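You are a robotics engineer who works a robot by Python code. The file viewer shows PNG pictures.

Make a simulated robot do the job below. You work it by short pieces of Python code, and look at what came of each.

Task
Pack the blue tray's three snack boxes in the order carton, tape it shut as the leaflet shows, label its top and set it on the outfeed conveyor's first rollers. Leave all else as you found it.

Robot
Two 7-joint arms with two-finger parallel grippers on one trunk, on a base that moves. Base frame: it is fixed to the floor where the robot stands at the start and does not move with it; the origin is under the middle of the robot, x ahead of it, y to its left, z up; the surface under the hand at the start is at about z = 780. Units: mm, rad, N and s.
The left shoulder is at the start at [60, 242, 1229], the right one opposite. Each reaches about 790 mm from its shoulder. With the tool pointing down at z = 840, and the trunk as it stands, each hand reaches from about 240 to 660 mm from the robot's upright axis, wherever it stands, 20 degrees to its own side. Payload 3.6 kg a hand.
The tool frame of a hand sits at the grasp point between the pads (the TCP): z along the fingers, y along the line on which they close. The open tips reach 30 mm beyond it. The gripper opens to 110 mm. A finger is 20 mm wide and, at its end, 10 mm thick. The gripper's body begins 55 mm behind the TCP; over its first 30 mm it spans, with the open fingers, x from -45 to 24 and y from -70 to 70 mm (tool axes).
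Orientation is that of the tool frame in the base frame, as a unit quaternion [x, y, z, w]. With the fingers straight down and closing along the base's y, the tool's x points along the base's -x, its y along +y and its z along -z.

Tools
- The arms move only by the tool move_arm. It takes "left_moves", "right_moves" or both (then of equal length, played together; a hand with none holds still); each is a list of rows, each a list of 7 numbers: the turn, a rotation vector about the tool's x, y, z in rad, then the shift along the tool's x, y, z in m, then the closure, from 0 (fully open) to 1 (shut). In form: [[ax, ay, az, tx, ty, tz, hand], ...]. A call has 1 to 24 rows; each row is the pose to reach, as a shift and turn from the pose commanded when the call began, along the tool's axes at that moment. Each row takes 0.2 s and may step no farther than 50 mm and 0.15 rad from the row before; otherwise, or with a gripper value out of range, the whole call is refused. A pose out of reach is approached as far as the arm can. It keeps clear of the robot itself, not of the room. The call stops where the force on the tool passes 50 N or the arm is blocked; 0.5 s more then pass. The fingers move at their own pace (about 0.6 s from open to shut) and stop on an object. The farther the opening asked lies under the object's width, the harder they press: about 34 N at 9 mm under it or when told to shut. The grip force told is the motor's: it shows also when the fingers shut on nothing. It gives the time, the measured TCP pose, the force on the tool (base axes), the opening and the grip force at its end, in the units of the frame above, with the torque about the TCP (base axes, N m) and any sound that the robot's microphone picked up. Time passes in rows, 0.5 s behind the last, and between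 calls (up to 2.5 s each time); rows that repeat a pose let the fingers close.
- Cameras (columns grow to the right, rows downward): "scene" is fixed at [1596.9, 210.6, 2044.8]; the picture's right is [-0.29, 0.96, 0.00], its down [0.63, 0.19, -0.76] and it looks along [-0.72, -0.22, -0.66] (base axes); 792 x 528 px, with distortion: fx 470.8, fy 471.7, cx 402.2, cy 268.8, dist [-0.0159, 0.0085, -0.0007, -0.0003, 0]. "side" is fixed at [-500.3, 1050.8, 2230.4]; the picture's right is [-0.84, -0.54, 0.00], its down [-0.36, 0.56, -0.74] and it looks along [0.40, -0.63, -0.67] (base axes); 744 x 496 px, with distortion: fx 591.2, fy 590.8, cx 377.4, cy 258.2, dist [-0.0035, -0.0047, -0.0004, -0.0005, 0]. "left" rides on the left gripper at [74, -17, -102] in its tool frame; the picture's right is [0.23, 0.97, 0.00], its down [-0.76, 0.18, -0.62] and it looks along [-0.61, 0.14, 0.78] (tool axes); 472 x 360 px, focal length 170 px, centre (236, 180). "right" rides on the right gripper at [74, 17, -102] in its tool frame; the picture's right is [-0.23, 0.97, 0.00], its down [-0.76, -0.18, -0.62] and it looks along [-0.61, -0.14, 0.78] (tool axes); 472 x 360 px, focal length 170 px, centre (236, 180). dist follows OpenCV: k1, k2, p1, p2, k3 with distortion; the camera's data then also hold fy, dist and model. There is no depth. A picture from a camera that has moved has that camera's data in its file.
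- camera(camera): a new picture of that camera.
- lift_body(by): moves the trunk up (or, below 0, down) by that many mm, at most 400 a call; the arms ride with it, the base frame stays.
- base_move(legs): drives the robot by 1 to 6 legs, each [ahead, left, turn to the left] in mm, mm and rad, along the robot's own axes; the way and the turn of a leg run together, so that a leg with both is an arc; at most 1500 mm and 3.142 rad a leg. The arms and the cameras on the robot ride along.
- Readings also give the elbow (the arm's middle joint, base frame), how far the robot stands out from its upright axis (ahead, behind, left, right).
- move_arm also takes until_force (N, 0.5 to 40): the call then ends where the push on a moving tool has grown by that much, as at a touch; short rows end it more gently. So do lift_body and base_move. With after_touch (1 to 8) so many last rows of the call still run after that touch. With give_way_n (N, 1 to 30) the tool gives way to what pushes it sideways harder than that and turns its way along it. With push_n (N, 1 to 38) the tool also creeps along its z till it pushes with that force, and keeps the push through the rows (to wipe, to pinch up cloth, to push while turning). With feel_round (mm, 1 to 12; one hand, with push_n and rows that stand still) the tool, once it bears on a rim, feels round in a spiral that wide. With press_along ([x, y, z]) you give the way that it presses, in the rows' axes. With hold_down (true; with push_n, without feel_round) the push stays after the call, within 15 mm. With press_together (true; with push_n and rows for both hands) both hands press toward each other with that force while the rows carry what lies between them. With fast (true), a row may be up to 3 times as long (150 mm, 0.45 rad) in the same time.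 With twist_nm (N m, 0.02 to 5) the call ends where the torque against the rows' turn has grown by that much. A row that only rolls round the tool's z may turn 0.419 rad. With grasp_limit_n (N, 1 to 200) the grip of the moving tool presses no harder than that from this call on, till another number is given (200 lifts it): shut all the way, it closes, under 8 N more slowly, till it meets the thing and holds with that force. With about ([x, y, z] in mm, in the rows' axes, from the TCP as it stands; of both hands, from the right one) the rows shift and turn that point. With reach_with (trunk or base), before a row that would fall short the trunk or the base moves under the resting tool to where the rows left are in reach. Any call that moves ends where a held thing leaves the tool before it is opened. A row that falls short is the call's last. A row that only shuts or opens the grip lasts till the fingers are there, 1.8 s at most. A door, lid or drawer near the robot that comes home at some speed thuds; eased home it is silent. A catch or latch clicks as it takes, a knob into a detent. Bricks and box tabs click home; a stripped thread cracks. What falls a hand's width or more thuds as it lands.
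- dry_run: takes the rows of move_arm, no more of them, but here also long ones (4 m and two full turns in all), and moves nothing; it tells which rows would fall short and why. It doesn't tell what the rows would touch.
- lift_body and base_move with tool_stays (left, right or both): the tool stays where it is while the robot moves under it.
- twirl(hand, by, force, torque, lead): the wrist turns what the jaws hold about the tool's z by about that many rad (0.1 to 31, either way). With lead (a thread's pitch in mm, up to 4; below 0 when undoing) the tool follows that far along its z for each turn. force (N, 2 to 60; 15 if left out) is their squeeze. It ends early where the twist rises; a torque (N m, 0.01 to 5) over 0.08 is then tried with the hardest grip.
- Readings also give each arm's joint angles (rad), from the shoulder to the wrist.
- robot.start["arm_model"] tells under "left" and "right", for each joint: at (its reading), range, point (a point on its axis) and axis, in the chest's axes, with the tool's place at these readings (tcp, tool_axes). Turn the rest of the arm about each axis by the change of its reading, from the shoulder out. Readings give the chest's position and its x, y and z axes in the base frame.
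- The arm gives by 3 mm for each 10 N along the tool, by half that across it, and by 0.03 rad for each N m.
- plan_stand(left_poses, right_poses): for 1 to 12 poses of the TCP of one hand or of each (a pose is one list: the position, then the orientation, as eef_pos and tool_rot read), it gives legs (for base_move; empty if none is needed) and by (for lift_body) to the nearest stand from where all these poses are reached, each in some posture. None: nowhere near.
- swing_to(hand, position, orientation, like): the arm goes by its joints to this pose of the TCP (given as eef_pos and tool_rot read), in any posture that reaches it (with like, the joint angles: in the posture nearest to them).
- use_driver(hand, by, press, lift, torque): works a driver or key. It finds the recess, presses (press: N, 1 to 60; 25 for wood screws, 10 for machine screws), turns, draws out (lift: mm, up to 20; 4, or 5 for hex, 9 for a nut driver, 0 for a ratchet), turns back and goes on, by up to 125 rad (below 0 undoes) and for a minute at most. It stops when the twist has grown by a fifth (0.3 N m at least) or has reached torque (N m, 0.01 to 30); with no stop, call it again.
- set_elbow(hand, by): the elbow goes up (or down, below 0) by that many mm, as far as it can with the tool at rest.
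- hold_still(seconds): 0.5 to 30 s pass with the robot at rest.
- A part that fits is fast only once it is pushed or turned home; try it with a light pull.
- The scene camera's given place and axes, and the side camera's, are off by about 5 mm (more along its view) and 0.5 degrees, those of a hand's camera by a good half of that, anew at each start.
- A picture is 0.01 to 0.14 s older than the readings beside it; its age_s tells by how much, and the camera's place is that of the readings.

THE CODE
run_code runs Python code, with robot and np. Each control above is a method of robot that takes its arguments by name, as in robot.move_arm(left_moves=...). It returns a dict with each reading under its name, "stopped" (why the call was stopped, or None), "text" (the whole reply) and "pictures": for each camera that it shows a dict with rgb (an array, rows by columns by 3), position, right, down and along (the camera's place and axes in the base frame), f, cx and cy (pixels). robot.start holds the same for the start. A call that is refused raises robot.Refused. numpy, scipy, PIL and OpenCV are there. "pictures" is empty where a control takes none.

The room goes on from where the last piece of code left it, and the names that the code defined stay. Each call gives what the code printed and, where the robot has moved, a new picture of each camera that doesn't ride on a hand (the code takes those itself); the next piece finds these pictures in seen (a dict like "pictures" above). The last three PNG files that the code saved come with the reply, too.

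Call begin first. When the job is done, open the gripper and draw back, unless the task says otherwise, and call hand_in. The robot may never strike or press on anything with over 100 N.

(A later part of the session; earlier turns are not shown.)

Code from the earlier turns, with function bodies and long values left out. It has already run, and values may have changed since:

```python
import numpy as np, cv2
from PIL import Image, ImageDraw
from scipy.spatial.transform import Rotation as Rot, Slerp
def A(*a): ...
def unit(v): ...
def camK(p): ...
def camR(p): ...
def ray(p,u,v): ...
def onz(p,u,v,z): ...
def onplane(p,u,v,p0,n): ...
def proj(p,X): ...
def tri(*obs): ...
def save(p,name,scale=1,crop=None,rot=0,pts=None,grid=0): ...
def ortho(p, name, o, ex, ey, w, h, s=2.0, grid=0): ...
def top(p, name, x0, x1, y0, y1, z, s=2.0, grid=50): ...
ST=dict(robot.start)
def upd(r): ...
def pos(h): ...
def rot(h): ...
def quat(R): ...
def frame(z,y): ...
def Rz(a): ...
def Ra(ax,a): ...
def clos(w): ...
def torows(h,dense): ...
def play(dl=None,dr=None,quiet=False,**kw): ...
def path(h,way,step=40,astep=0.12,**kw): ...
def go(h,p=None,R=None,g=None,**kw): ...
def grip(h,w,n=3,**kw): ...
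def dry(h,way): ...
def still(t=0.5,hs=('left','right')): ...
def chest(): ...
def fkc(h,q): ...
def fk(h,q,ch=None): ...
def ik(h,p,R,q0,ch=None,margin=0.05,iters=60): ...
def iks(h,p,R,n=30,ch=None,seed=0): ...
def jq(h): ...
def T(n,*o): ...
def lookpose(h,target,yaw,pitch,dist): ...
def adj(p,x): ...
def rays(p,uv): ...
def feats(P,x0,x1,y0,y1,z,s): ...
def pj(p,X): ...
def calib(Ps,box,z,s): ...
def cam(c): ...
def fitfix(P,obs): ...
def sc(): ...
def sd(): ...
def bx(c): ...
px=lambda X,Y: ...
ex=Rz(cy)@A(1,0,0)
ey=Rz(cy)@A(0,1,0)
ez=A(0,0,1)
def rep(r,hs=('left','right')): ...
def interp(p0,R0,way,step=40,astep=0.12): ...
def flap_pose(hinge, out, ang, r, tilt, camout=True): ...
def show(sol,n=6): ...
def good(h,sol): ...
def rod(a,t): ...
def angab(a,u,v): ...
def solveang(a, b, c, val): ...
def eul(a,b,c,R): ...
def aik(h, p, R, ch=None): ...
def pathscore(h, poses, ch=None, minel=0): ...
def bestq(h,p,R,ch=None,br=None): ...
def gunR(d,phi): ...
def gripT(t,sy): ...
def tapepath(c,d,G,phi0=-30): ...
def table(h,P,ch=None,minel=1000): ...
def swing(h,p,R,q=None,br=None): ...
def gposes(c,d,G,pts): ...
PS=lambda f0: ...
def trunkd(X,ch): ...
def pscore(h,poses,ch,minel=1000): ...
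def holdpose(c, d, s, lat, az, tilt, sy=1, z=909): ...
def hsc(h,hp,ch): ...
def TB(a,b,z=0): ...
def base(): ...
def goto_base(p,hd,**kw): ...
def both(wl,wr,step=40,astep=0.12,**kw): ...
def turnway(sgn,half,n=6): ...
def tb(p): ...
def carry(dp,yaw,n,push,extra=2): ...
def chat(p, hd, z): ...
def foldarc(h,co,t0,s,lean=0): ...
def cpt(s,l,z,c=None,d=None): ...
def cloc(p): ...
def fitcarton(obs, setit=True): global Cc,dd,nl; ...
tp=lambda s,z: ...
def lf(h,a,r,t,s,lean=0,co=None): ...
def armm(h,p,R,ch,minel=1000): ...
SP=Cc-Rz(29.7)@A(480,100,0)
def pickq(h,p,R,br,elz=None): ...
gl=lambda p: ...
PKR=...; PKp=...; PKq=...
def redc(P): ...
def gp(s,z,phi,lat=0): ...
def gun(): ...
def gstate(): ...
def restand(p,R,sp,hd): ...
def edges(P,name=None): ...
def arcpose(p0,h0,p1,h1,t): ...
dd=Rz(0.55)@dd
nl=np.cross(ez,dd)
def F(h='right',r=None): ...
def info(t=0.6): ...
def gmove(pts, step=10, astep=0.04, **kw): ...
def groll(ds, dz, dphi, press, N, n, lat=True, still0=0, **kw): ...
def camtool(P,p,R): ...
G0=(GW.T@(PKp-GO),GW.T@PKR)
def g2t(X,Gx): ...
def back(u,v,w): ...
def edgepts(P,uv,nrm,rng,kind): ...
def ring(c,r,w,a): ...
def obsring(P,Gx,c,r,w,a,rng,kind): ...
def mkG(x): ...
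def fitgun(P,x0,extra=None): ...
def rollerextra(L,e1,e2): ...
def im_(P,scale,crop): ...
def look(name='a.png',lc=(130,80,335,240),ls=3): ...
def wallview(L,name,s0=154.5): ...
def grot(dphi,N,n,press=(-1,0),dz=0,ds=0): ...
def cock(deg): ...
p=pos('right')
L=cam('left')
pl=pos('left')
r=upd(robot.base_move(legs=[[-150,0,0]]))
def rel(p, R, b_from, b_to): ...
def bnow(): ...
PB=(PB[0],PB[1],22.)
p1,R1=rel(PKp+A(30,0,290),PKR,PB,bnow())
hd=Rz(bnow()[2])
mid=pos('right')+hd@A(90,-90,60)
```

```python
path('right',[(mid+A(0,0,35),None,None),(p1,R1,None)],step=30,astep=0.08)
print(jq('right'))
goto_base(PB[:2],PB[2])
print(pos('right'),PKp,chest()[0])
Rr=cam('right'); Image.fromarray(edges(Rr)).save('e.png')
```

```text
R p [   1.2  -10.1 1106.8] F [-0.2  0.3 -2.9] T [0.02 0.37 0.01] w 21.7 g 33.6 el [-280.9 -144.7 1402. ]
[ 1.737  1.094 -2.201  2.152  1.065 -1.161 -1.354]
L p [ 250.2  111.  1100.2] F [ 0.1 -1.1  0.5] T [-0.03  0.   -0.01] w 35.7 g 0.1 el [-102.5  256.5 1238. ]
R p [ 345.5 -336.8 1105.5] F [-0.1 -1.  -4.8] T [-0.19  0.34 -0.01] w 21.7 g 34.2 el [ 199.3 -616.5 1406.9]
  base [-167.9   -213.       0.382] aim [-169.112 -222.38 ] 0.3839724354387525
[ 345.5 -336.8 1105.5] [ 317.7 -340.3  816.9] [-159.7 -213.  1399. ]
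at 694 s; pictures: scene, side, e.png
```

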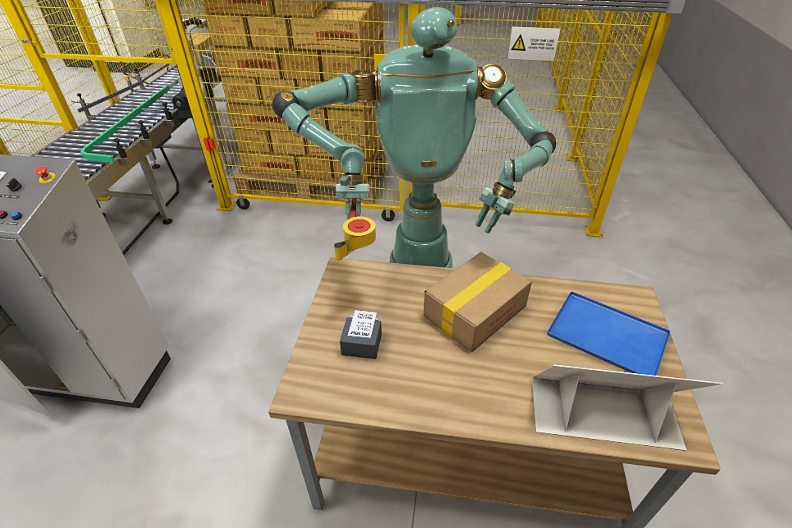

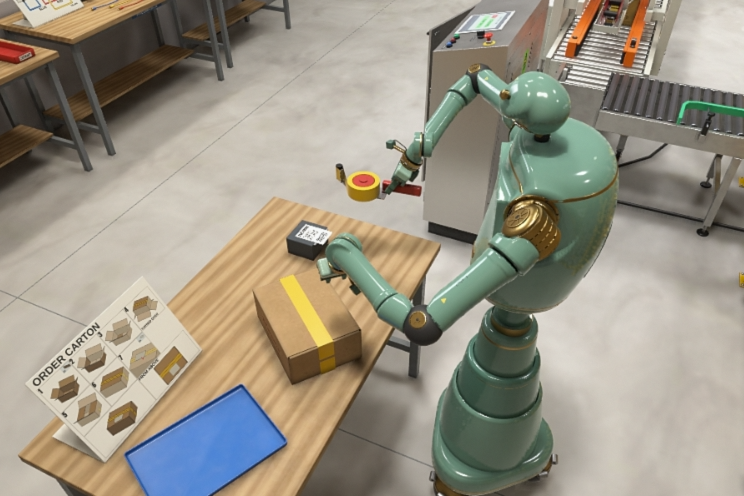

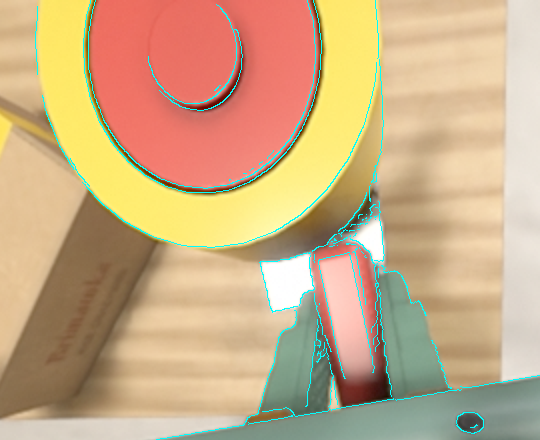

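```python
go('left',pos('left')+A(-30,30,50))
r=upd(robot.lift_body(by=-115)); rep(r)
dry('right',[(PKp+A(0,0,40),PKR,None),(PKp,PKR,None)])
go('right',PKp+A(0,0,20),PKR,step=25)
go('right',PKp+A(0,0,-3),PKR,step=3,until_force=2.5)
still(0.6,'right')
S=cam('scene'); save(S,'s.png',5,(290,230,450,380))
```

```text
L p [ 219.2  143.  1148.1] F [0.3 0.7 0.8] T [ 0.02 -0.04  0.  ] w 35.7 g 0.0 el [-129.5  281.4 1262.3]
L p [ 218.7  143.  1035.5] F [ 0.2 -0.2 -0.4] T [-0.01  0.01  0.01] w 35.7 g 0.1 el [-124.6  289.1 1136.3]
R p [ 343.7 -338.6  992.1] F [-0.6 -0.2 -3.4] T [-0.19  0.29 -0.04] w 21.7 g 33.4 el [ 185.7 -634.8 1234. ]
dry: every row is in reach
R p [ 318.1 -338.5  837. ] F [-0.1  0.3 -3. ] T [-0.15  0.26  0.02] w 21.7 g 33.8 el [ 186.3 -606.3 1164.1]
R p [ 317.4 -340.1  819.3] F [ 0.6  0.5 -4.2] T [-0.2   0.35  0.02] w 21.7 g 34.1 el [ 187.2 -602.8 1154.2]
  > stopped in row 8 (right hand): the force on the tool changed by as much as was asked; the commanded pose now lies on the row's line, as far along as the tool got
R p [ 317.6 -339.9  819.3] F [-0.1  0.4 -3.1] T [-0.17  0.29  0.01] w 21.7 g 33.8 el [ 187.2 -602.8 1154.2]
at 704 s; pictures: scene, side, s.png
```

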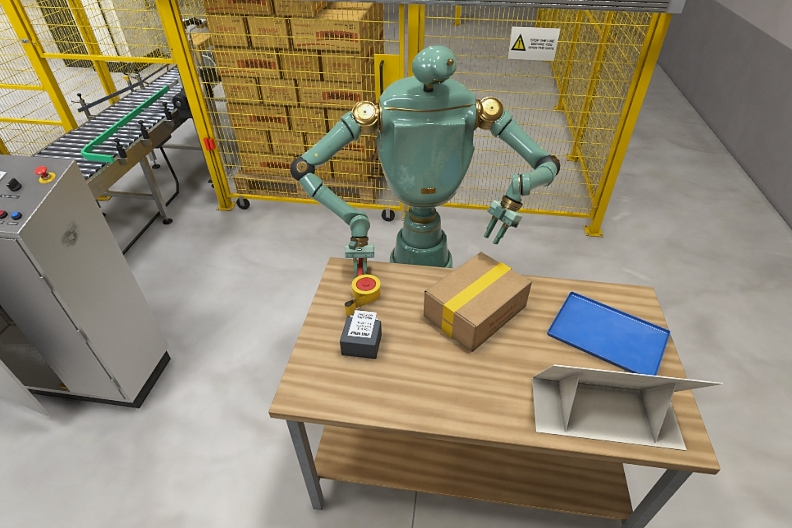

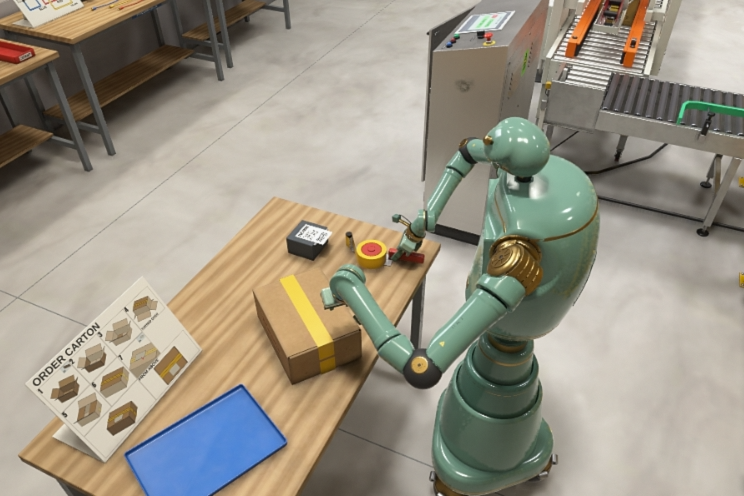

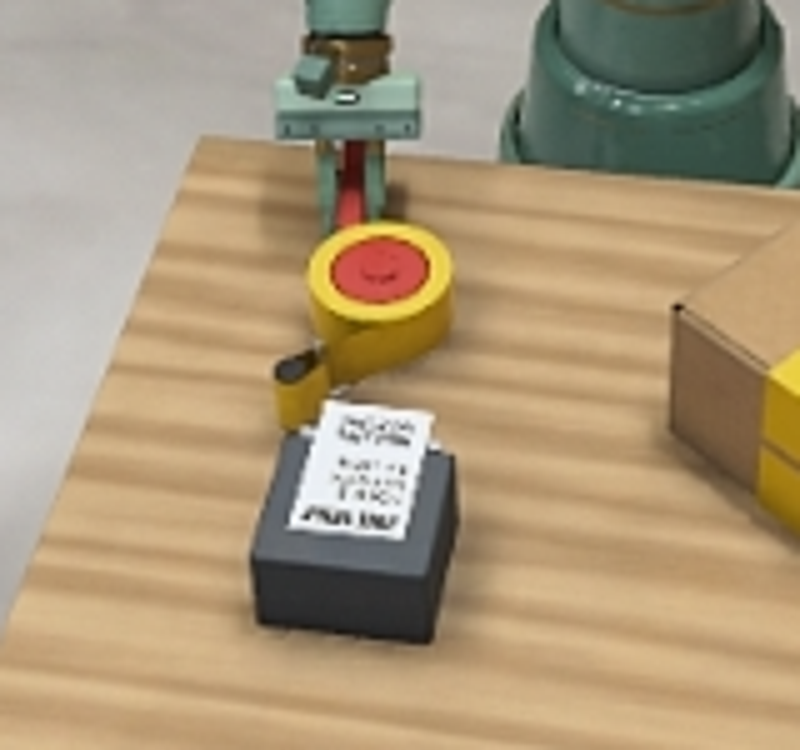

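```python
go('right',PKp+A(0,0,0),PKR,step=1)
still(0.8,'right')
go('right',pos('right')+A(0,0,-1),None,step=1)
still(0.8,'right')
```

```text
R p [ 317.7 -340.1  819.1] F [-0.3  1.1  3.7] T [-0.17  0.1   0.04] w 21.7 g 33.8 el [ 187.2 -602.8 1154.2]
R p [ 317.7 -340.2  819.1] F [1.  0.7 2.9] T [-0.15  0.12  0.06] w 21.7 g 33.7 el [ 187.4 -599.8 1150.8]
R p [ 317.6 -340.2  819.1] F [-0.4  0.1  5.8] T [-0.11  0.06  0.06] w 21.7 g 34.2 el [ 187.4 -599.8 1150.8]
R p [ 317.6 -340.2  819. ] F [ 1.  -0.7  6.1] T [-0.16  0.09  0.05] w 21.7 g 34.1 el [ 187.4 -599.8 1150.8]
at 709 s; pictures: scene, side
```

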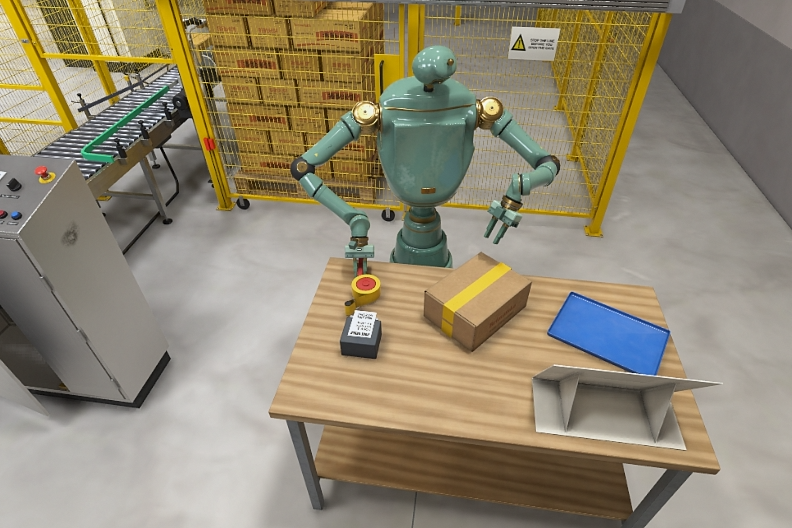

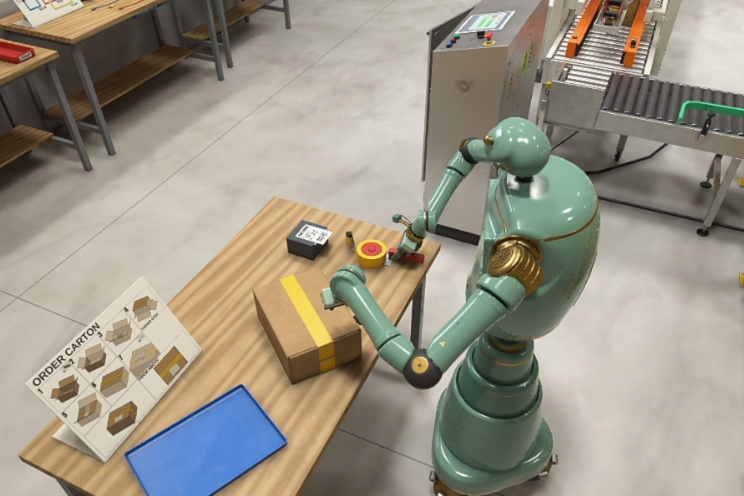

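```python
go('right',pos('right')+A(0,0,1.7),None,step=1)
path('right',[(None,None,clos(26)),(None,None,clos(32)),(None,None,clos(42)),(None,None,clos(55)),(None,None,clos(55))])
p=pos('right'); z=rot('right')[:,2]
path('right',[(p-z*40,None,None),(p-z*60+A(0,0,70),None,None)],step=15)
S=cam('scene'); S0=robot.start['pictures']['scene']
W=Image.new('RGB',(1500,750)); W.paste(im_(S0,5,(290,230,440,380)),(0,0)); W.paste(im_(S,5,(290,230,440,380)),(750,0)); W.save('s.png')
Rr=cam('right'); save(Rr,'r.png',2.5)
```

```text
R p [ 317.7 -340.1  819.2] F [-0.5  0.8  1.5] T [-0.17  0.18 -0.03] w 21.7 g 34.2 el [ 188.4 -599.5 1154.7]
R p [ 317.  -341.   816.9] F [-0.3  0.  -0.4] T [-0.02  0.03  0.  ] w 54.8 g 0.1 el [ 185.9 -601.  1153.8]
R p [ 289.8 -349.5  938.7] F [ 0.  -0.5 -0.5] T [ 0.02  0.03 -0.02] w 54.8 g 0.1 el [ 169.8 -647.8 1207.7]
at 717 s; pictures: scene, side, s.png, r.png
```

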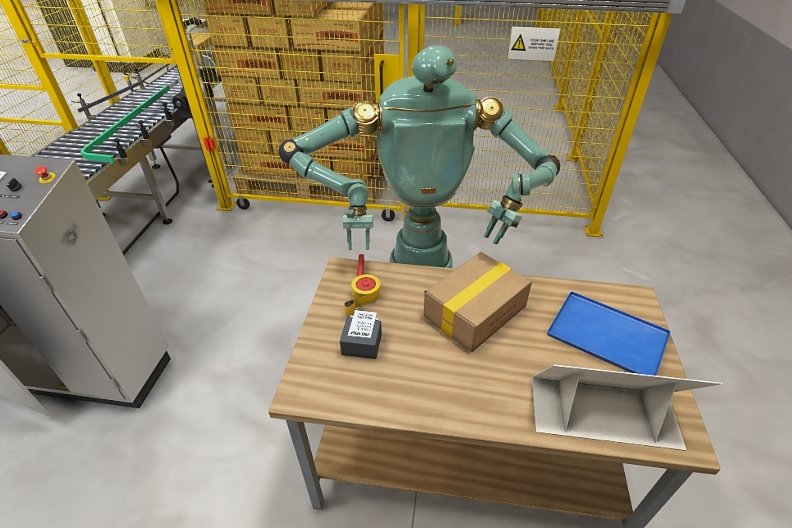

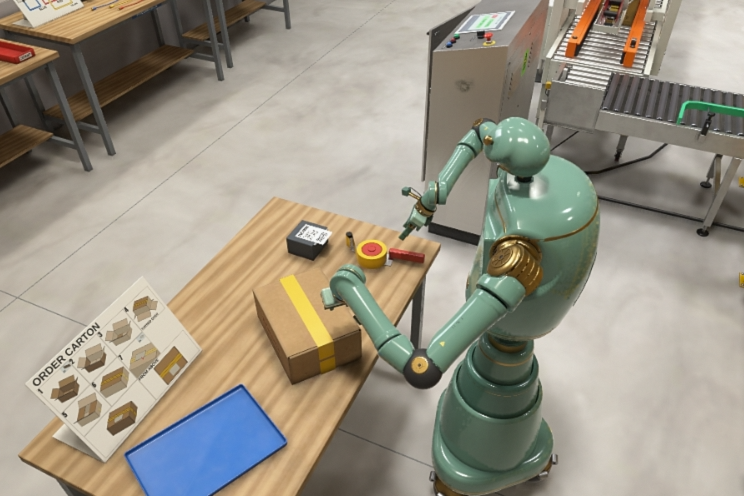

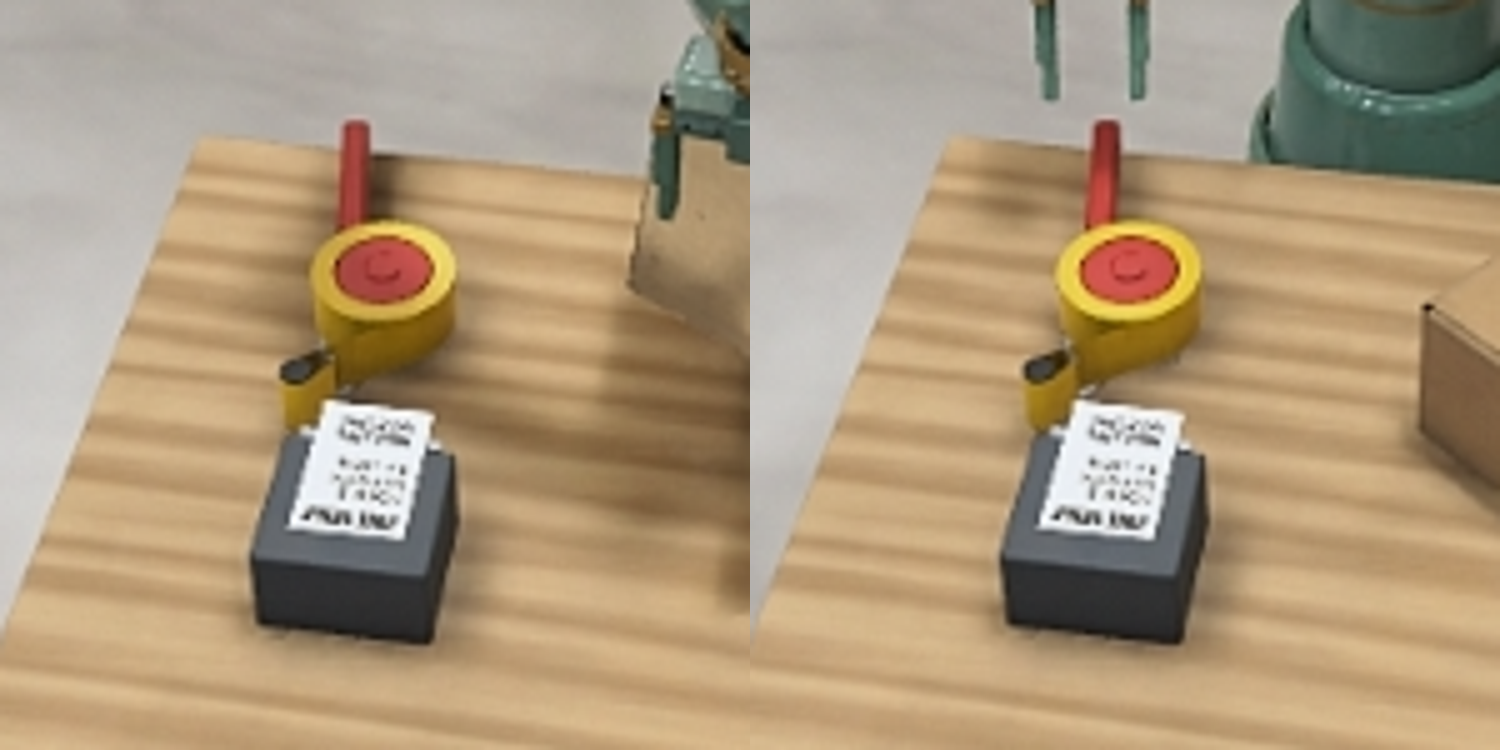

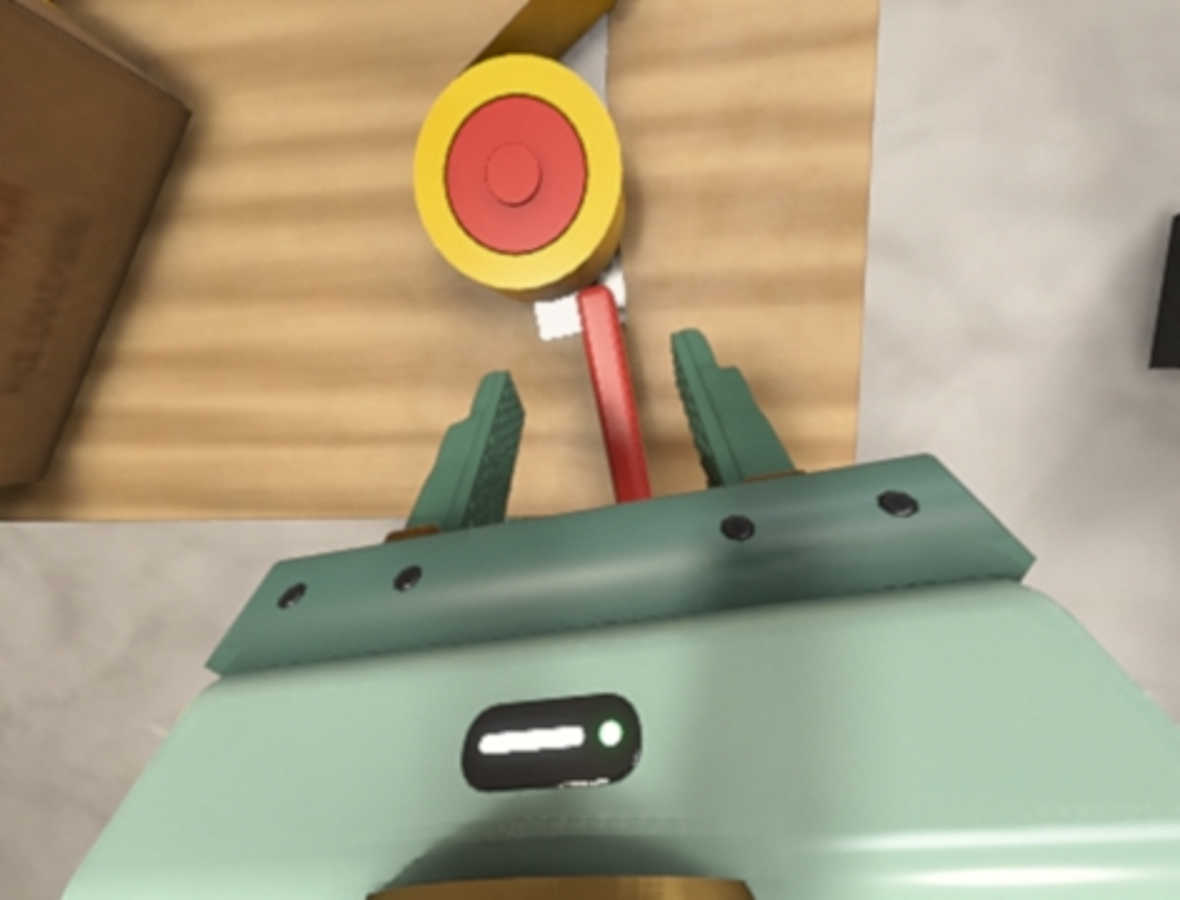

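```python
print(chest(),base(),ST['trunk travel left (down, up)'])
cR=A(556.3,-269.7,856)
for nm,y in(('cam far',-ez),('cam near',ez)):
    Rp=frame(ey,y); pp=cR+14*ex-18*ey
    for a,b in((-380,-380),(-380,-280),(-380,-180),(-450,-380),(-450,-250)):
        for hd_ in(-10,8.5,25):
            out=[]
            for z in(1100,1200,1290,1380):
                ch=chat(TB(a,b),hd_,z); out.append(pscore('right',[(pp-ey*50+ez*100,Rp),(pp-ey*50,Rp),(pp,Rp),(pp+ez*100,Rp)],ch,900).round(2))
            print(nm,a,b,hd_,*out)
```

```text
(array([-144.3, -204.9, 1284.9]), array([[ 0.926, -0.371,  0.07 ],
       [ 0.37 ,  0.929,  0.028],
       [-0.075,  0.   ,  0.997]])) [-168.2   -212.6      0.382] [-397.0, 366.0]
cam far -380 -380 -10 [-9. -9.] [-9. -9.] [-9. -9.] [-9. -9.]
cam far -380 -380 8.5 [0.17 0.69] [0.19 0.19] [-9. -9.] [-9. -9.]
cam far -380 -380 25 [0.16 0.78] [0.35 0.65] [-9. -9.] [-9. -9.]
cam far -380 -280 -10 [-9. -9.] [-9. -9.] [-9. -9.] [-9. -9.]
cam far -380 -280 8.5 [-0.01  0.48] [-9. -9.] [-9. -9.] [-9. -9.]
cam far -380 -280 25 [-0.05  0.8 ] [0.17 0.37] [-9. -9.] [-9. -9.]
cam far -380 -180 -10 [-9. -9.] [-9. -9.] [-9. -9.] [-9. -9.]
cam far -380 -180 8.5 [-9. -9.] [-9. -9.] [-9. -9.] [-9. -9.]
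cam far -380 -180 25 [0.05 0.4 ] [-9. -9.] [-9. -9.] [-9. -9.]
cam far -450 -380 -10 [-9. -9.] [-9. -9.] [-9. -9.] [-9. -9.]
cam far -450 -380 8.5 [-0.01 -0.01] [-9. -9.] [-9. -9.] [-9. -9.]
cam far -450 -380 25 [0.08 0.63] [0.04 0.04] [-9. -9.] [-9. -9.]
cam far -450 -250 -10 [-9. -9.] [-9. -9.] [-9. -9.] [-9. -9.]
cam far -450 -250 8.5 [-9. -9.] [-9. -9.] [-9. -9.] [-9. -9.]
cam far -450 -250 25 [0.05 0.18] [-9. -9.] [-9. -9.] [-9. -9.]
cam near -380 -380 -10 [-9. -9.] [-9. -9.] [-9. -9.] [-9. -9.]
cam near -380 -380 8.5 [0.43 0.64] [0.19 0.19] [-9. -9.] [-9. -9.]
cam near -380 -380 25 [0.32 0.64] [0.49 0.65] [-9. -9.] [-9. -9.]
cam near -380 -280 -10 [-9. -9.] [-9. -9.] [-9. -9.] [-9. -9.]
cam near -380 -280 8.5 [0.43 0.48] [-9. -9.] [-9. -9.] [-9. -9.]
cam near -380 -280 25 [0.33 0.68] [0.37 0.37] [-9. -9.] [-9. -9.]
cam near -380 -180 -10 [-9. -9.] [-9. -9.] [-9. -9.] [-9. -9.]
cam near -380 -180 8.5 [-9. -9.] [-9. -9.] [-9. -9.] [-9. -9.]
cam near -380 -180 25 [0.4 0.4] [-9. -9.] [-9. -9.] [-9. -9.]
cam near -450 -380 -10 [-9. -9.] [-9. -9.] [-9. -9.] [-9. -9.]
cam near -450 -380 8.5 [-0.02 -0.02] [-9. -9.] [-9. -9.] [-9. -9.]
cam near -450 -380 25 [0.47 0.62] [0.03 0.03] [-9. -9.] [-9. -9.]
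cam near -450 -250 -10 [-9. -9.] [-9. -9.] [-9. -9.] [-9. -9.]
cam near -450 -250 8.5 [-9. -9.] [-9. -9.] [-9. -9.] [-9. -9.]
cam near -450 -250 25 [0.18 0.18] [-9. -9.] [-9. -9.] [-9. -9.]
at 717 s; pictures: none, as the robot has not moved
```

```python
S=cam('scene'); D=cam('side')
save(S,'s.png',4,(0,40,260,300),grid=20); save(D,'d.png',4,(410,0,744,250),grid=20)
for uv in[(168,352),(170,362),(137,405),(30,392)]: print('scene floor',uv,onz(S,*uv,0).round())
for uv in[(428,231),(476,244),(512,172)]: print('side floor',uv,onz(D,*uv,0).round())
```

```text
scene floor (168, 352) [  393. -1489.    -0.]
scene floor (170, 362) [  448. -1435.     0.]
scene floor (137, 405) [  721. -1424.    -0.]
scene floor (30, 392) [  815. -2002.     0.]
side floor (428, 231) [  740. -1411.     0.]
side floor (476, 244) [  446. -1459.     0.]
side floor (512, 172) [  573. -2274.     0.]
at 719 s; pictures: s.png, d.png
```

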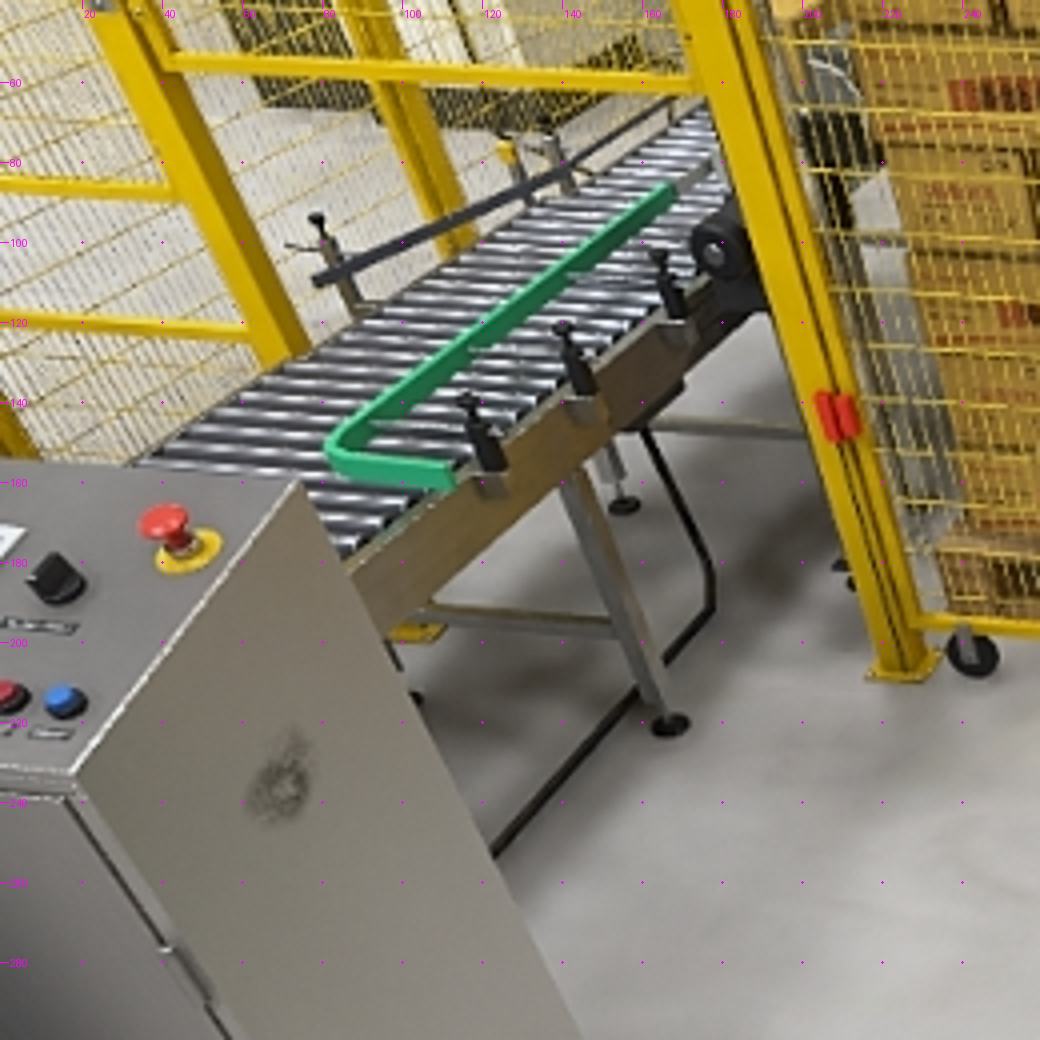

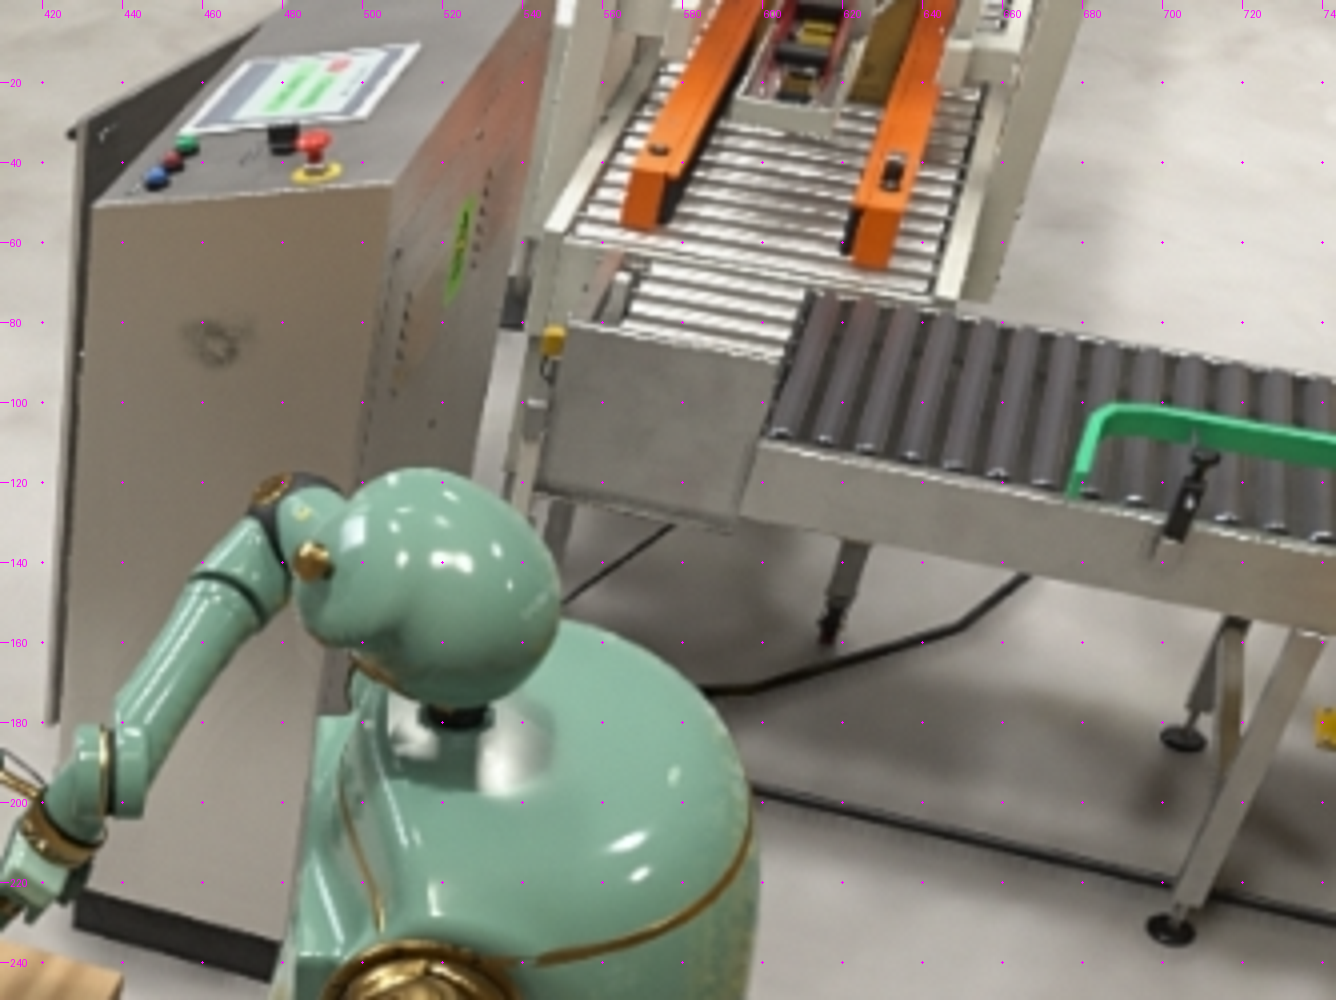

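```python
Rpl=frame(-nl*np.cos(np.radians(10))-ez*np.sin(np.radians(10)),ez); ppl=cpt(43.5,122,928)
for a,b in((-500,-200),(-500,-100),(-580,-100),(-450,-250),(-580,0)):
    for hd_ in(0,15,30):
        out=[]
        for z in(1150,1250,1350):
            ch=chat(TB(a,b),hd_,z); out.append(pscore('right',[(ppl+ez*100,Rpl),(ppl,Rpl),(ppl+nl*50,Rpl)],ch,900).round(2))
        print(a,b,hd_,*out)
go('left',pos('left')+A(-20,20,110))
Rv=frame(ex*np.sin(np.radians(60))-ez*np.cos(np.radians(60)),-ey)
dry('right',[(A(400,-300,990),Rv,None)])
```

```text
-500 -200 0 [0.35 0.32] [0.46 0.47] [0.51 0.51]
-500 -200 15 [0.14 0.14] [0.33 0.33] [0.55 0.67]
-500 -200 30 [-0.08 -0.08] [0.14 0.14] [0.49 0.49]
-500 -100 0 [0.17 0.17] [0.37 0.37] [0.56 0.56]
-500 -100 15 [-0.05 -0.05] [0.17 0.17] [0.52 0.52]
-500 -100 30 [-0.26 -0.26] [0. 0.] [0.37 0.37]
-580 -100 0 [0.46 0.41] [0.51 0.49] [0.47 0.47]
-580 -100 15 [0.21 0.21] [0.41 0.41] [0.58 0.58]
-580 -100 30 [-0.01 -0.01] [0.21 0.21] [0.56 0.56]
-450 -250 0 [-0.1 -0.1] [0.21 0.21] [0.44 0.45]
-450 -250 15 [-0.11 -0.11] [0.21 0.21] [0.47 0.47]
-450 -250 30 [-0.14 -0.14] [0.18 0.18] [0.47 0.47]
-580 0 0 [0.41 0.41] [0.6  0.41] [0.61 0.47]
-580 0 15 [0.18 0.18] [0.37 0.37] [0.64 0.54]
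-580 0 30 [-0.01 -0.01] [0.21 0.21] [0.55 0.55]
L p [ 198.6  162.1 1144.3] F [ 0.1 -0.9  0.5] T [-0.02  0.    0.  ] w 35.7 g 0.1 el [-127.3  312.  1192.9]
dry: every row is in reach
at 722 s; pictures: scene, side
```

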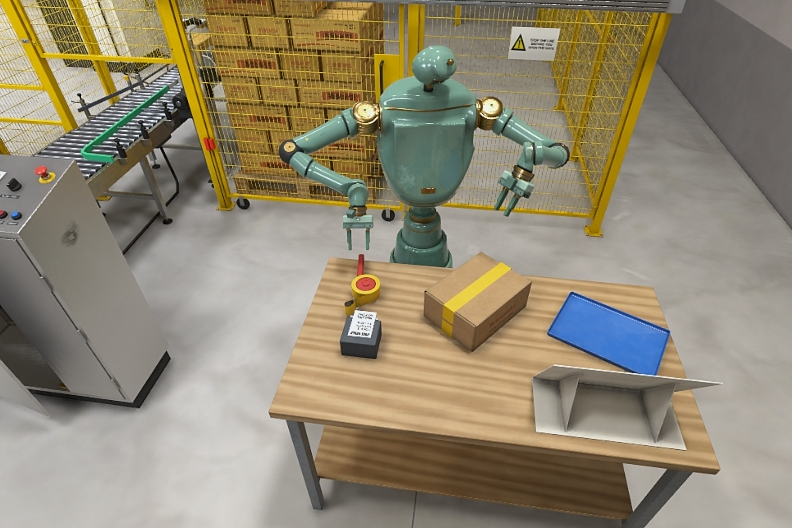

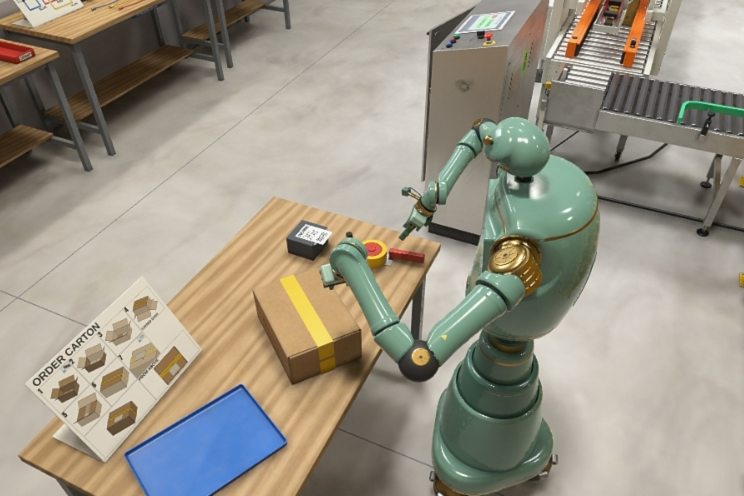

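```python
go('right',A(330,-330,990),Rv)
goto_base(TB(-390,-370)[:2],26)
r=upd(robot.lift_body(by=-80)); rep(r); print(chest()[0])
dry('right',[(A(600,-290,935),Rv,None)])
go('right',A(600,-290,935),Rv,clos(30))
V1=cam('right'); save(V1,'v1.png',3,grid=20)
go('right',A(620,-200,925),Rv)
V2=cam('right'); save(V2,'v2.png',3,grid=20)
```

```text
R p [ 329.5 -331.5  990.4] F [-0.1  0.4 -0.3] T [ 0.02  0.02 -0.01] w 54.8 g 0.1 el [ 176.2 -628.8 1178.8]
L p [ 359.5  140.  1143.4] F [ 0.4 -0.8 -0.1] T [ 0.01 -0.02  0.02] w 35.7 g 0.1 el [  28.6  267.3 1193.2]
R p [ 526.4 -344.4  988.7] F [-0.3 -0.2  0.5] T [-0.03 -0.01  0.  ] w 54.8 g 0.0 el [ 399.4 -651.8 1179.5]
  base [  17.1   -262.1      0.451] aim [  19.973 -259.582] 0.4537856055185257
L p [ 358.4  139.2 1065.5] F [ 0.4 -0.5  0.2] T [ 0.02 -0.02  0.  ] w 35.7 g 0.1 el [  31.8  279.5 1111.1]
R p [ 525.4 -342.4  910.9] F [-0.2  0.8 -0.4] T [ 0.   -0.03 -0.01] w 54.8 g 0.1 el [ 367.9 -664.5 1056.8]
[  63.  -242.6 1202.8]
dry: every row is in reach
R p [ 598.9 -290.9  935.7] F [-0.3  0.3  0. ] T [-0.02  0.02  0.02] w 29.9 g 0.0 el [ 400.2 -600.5 1031.2]
R p [ 622.  -198.7  924.2] F [ 0.   0.6 -0.2] T [-0.02 -0.03 -0.01] w 29.9 g 0.2 el [ 419.  -511.2  997.7]
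at 732 s; pictures: scene, side, v1.png, v2.png
```

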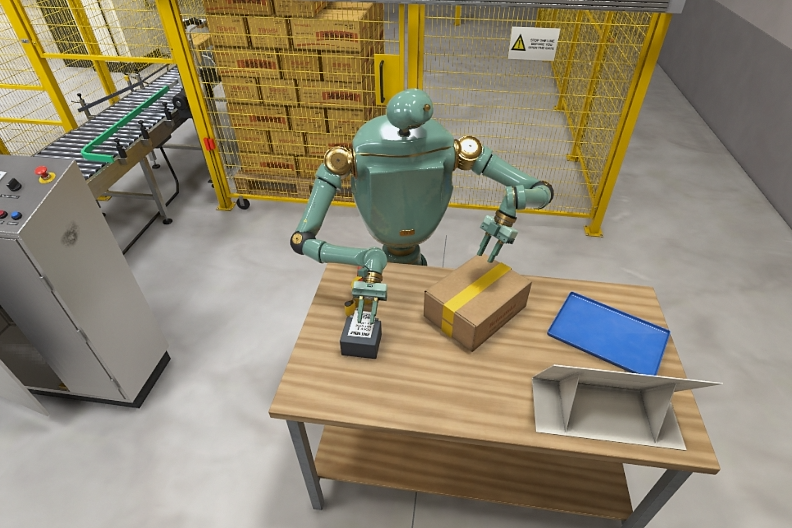

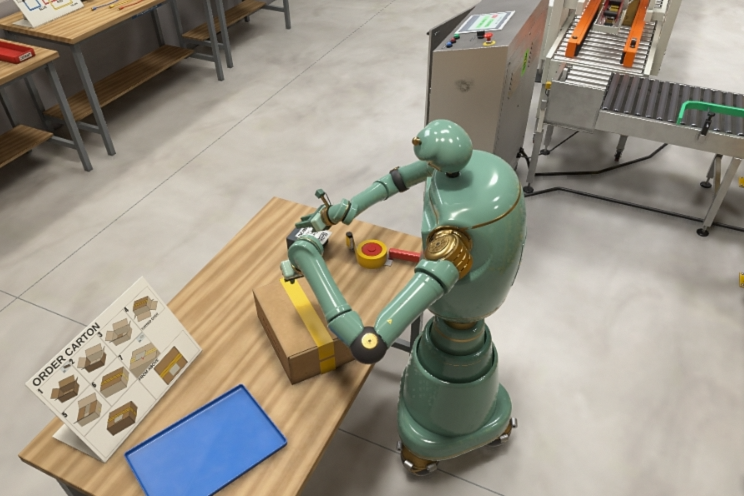

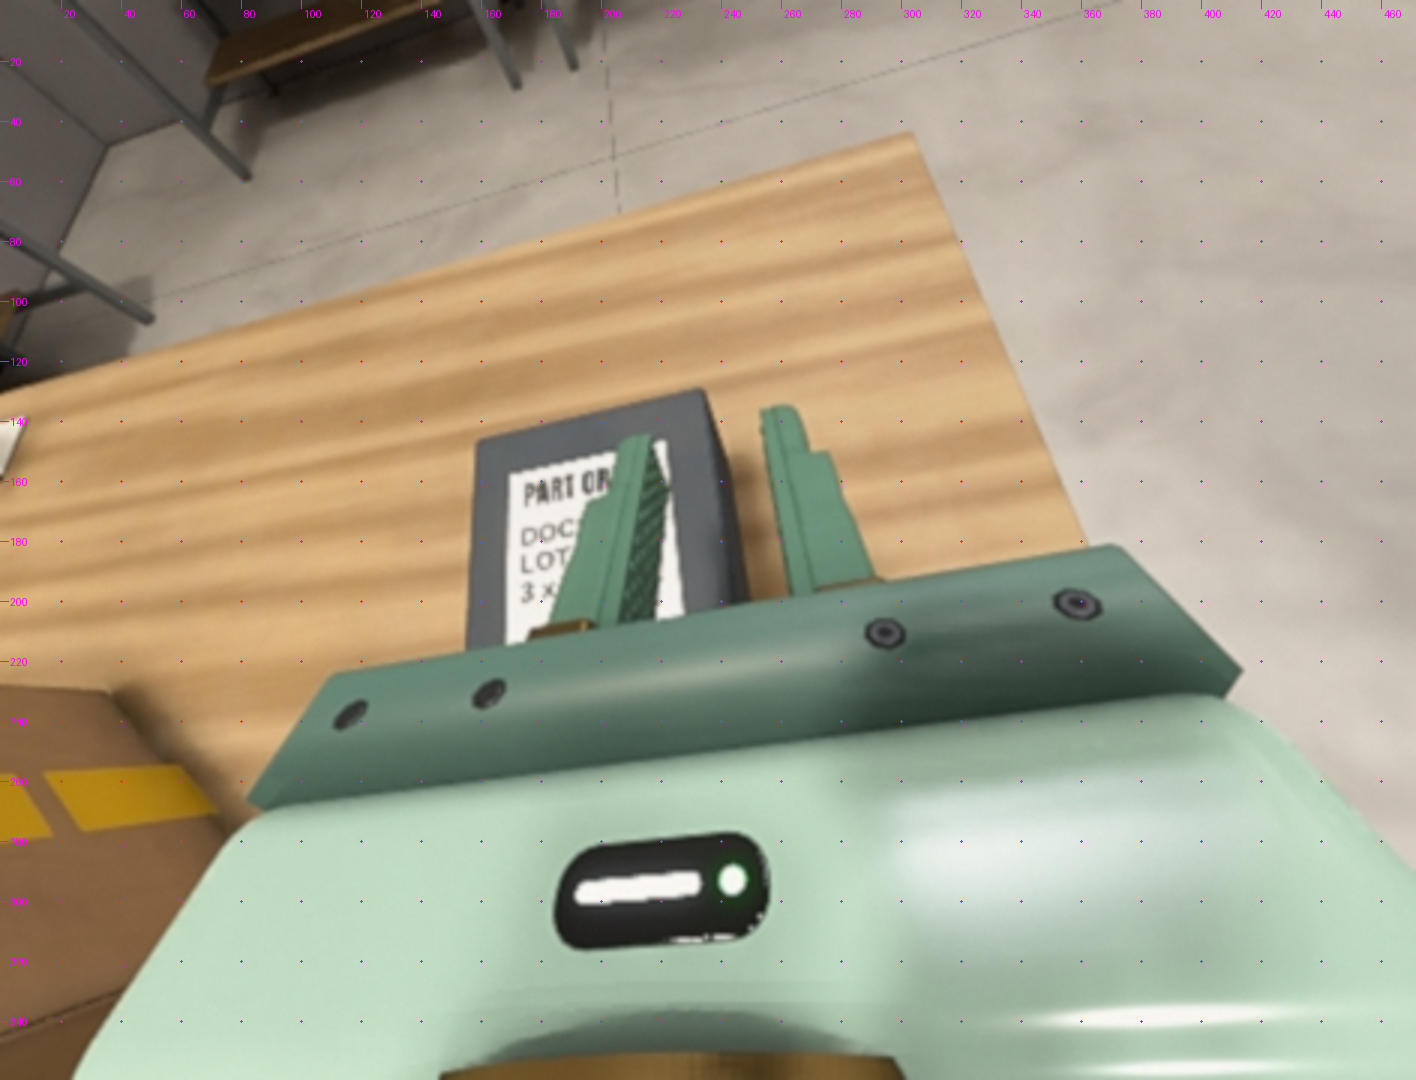

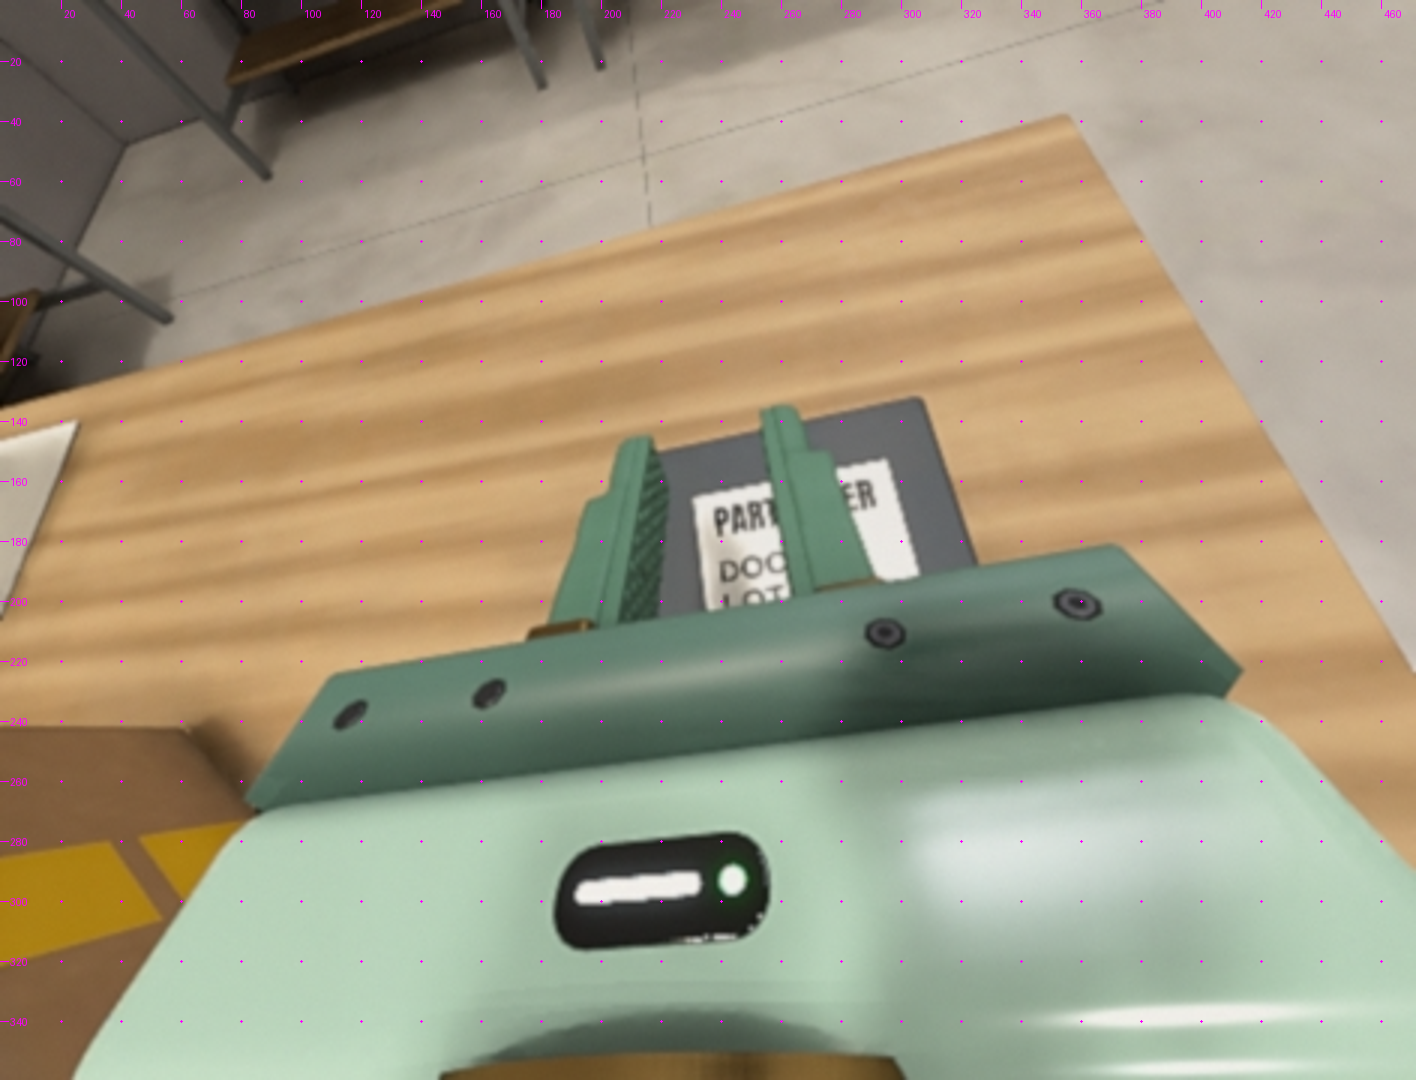

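```python
go('right',A(505,-205,925),Rv,0.)
V3=cam('right'); save(V3,'v3.png',6,(160,50,360,210),grid=10)
go('right',A(520,-290,925),Rv)
V4=cam('right'); save(V4,'v4.png',6,(120,50,320,210),grid=10)
```

```text
R p [ 504.4 -205.9  925.8] F [ 0.8 -0.1  0.2] T [ 0.01  0.   -0.01] w 109.8 g 0.0 el [ 364.5 -513.8  949.2]
R p [ 519.6 -289.7  925.1] F [-0.3  1.1  0. ] T [ 0.05  0.   -0.01] w 109.8 g 0.1 el [ 367.4 -599.5  991.8]
at 737 s; pictures: scene, side, v3.png, v4.png
```

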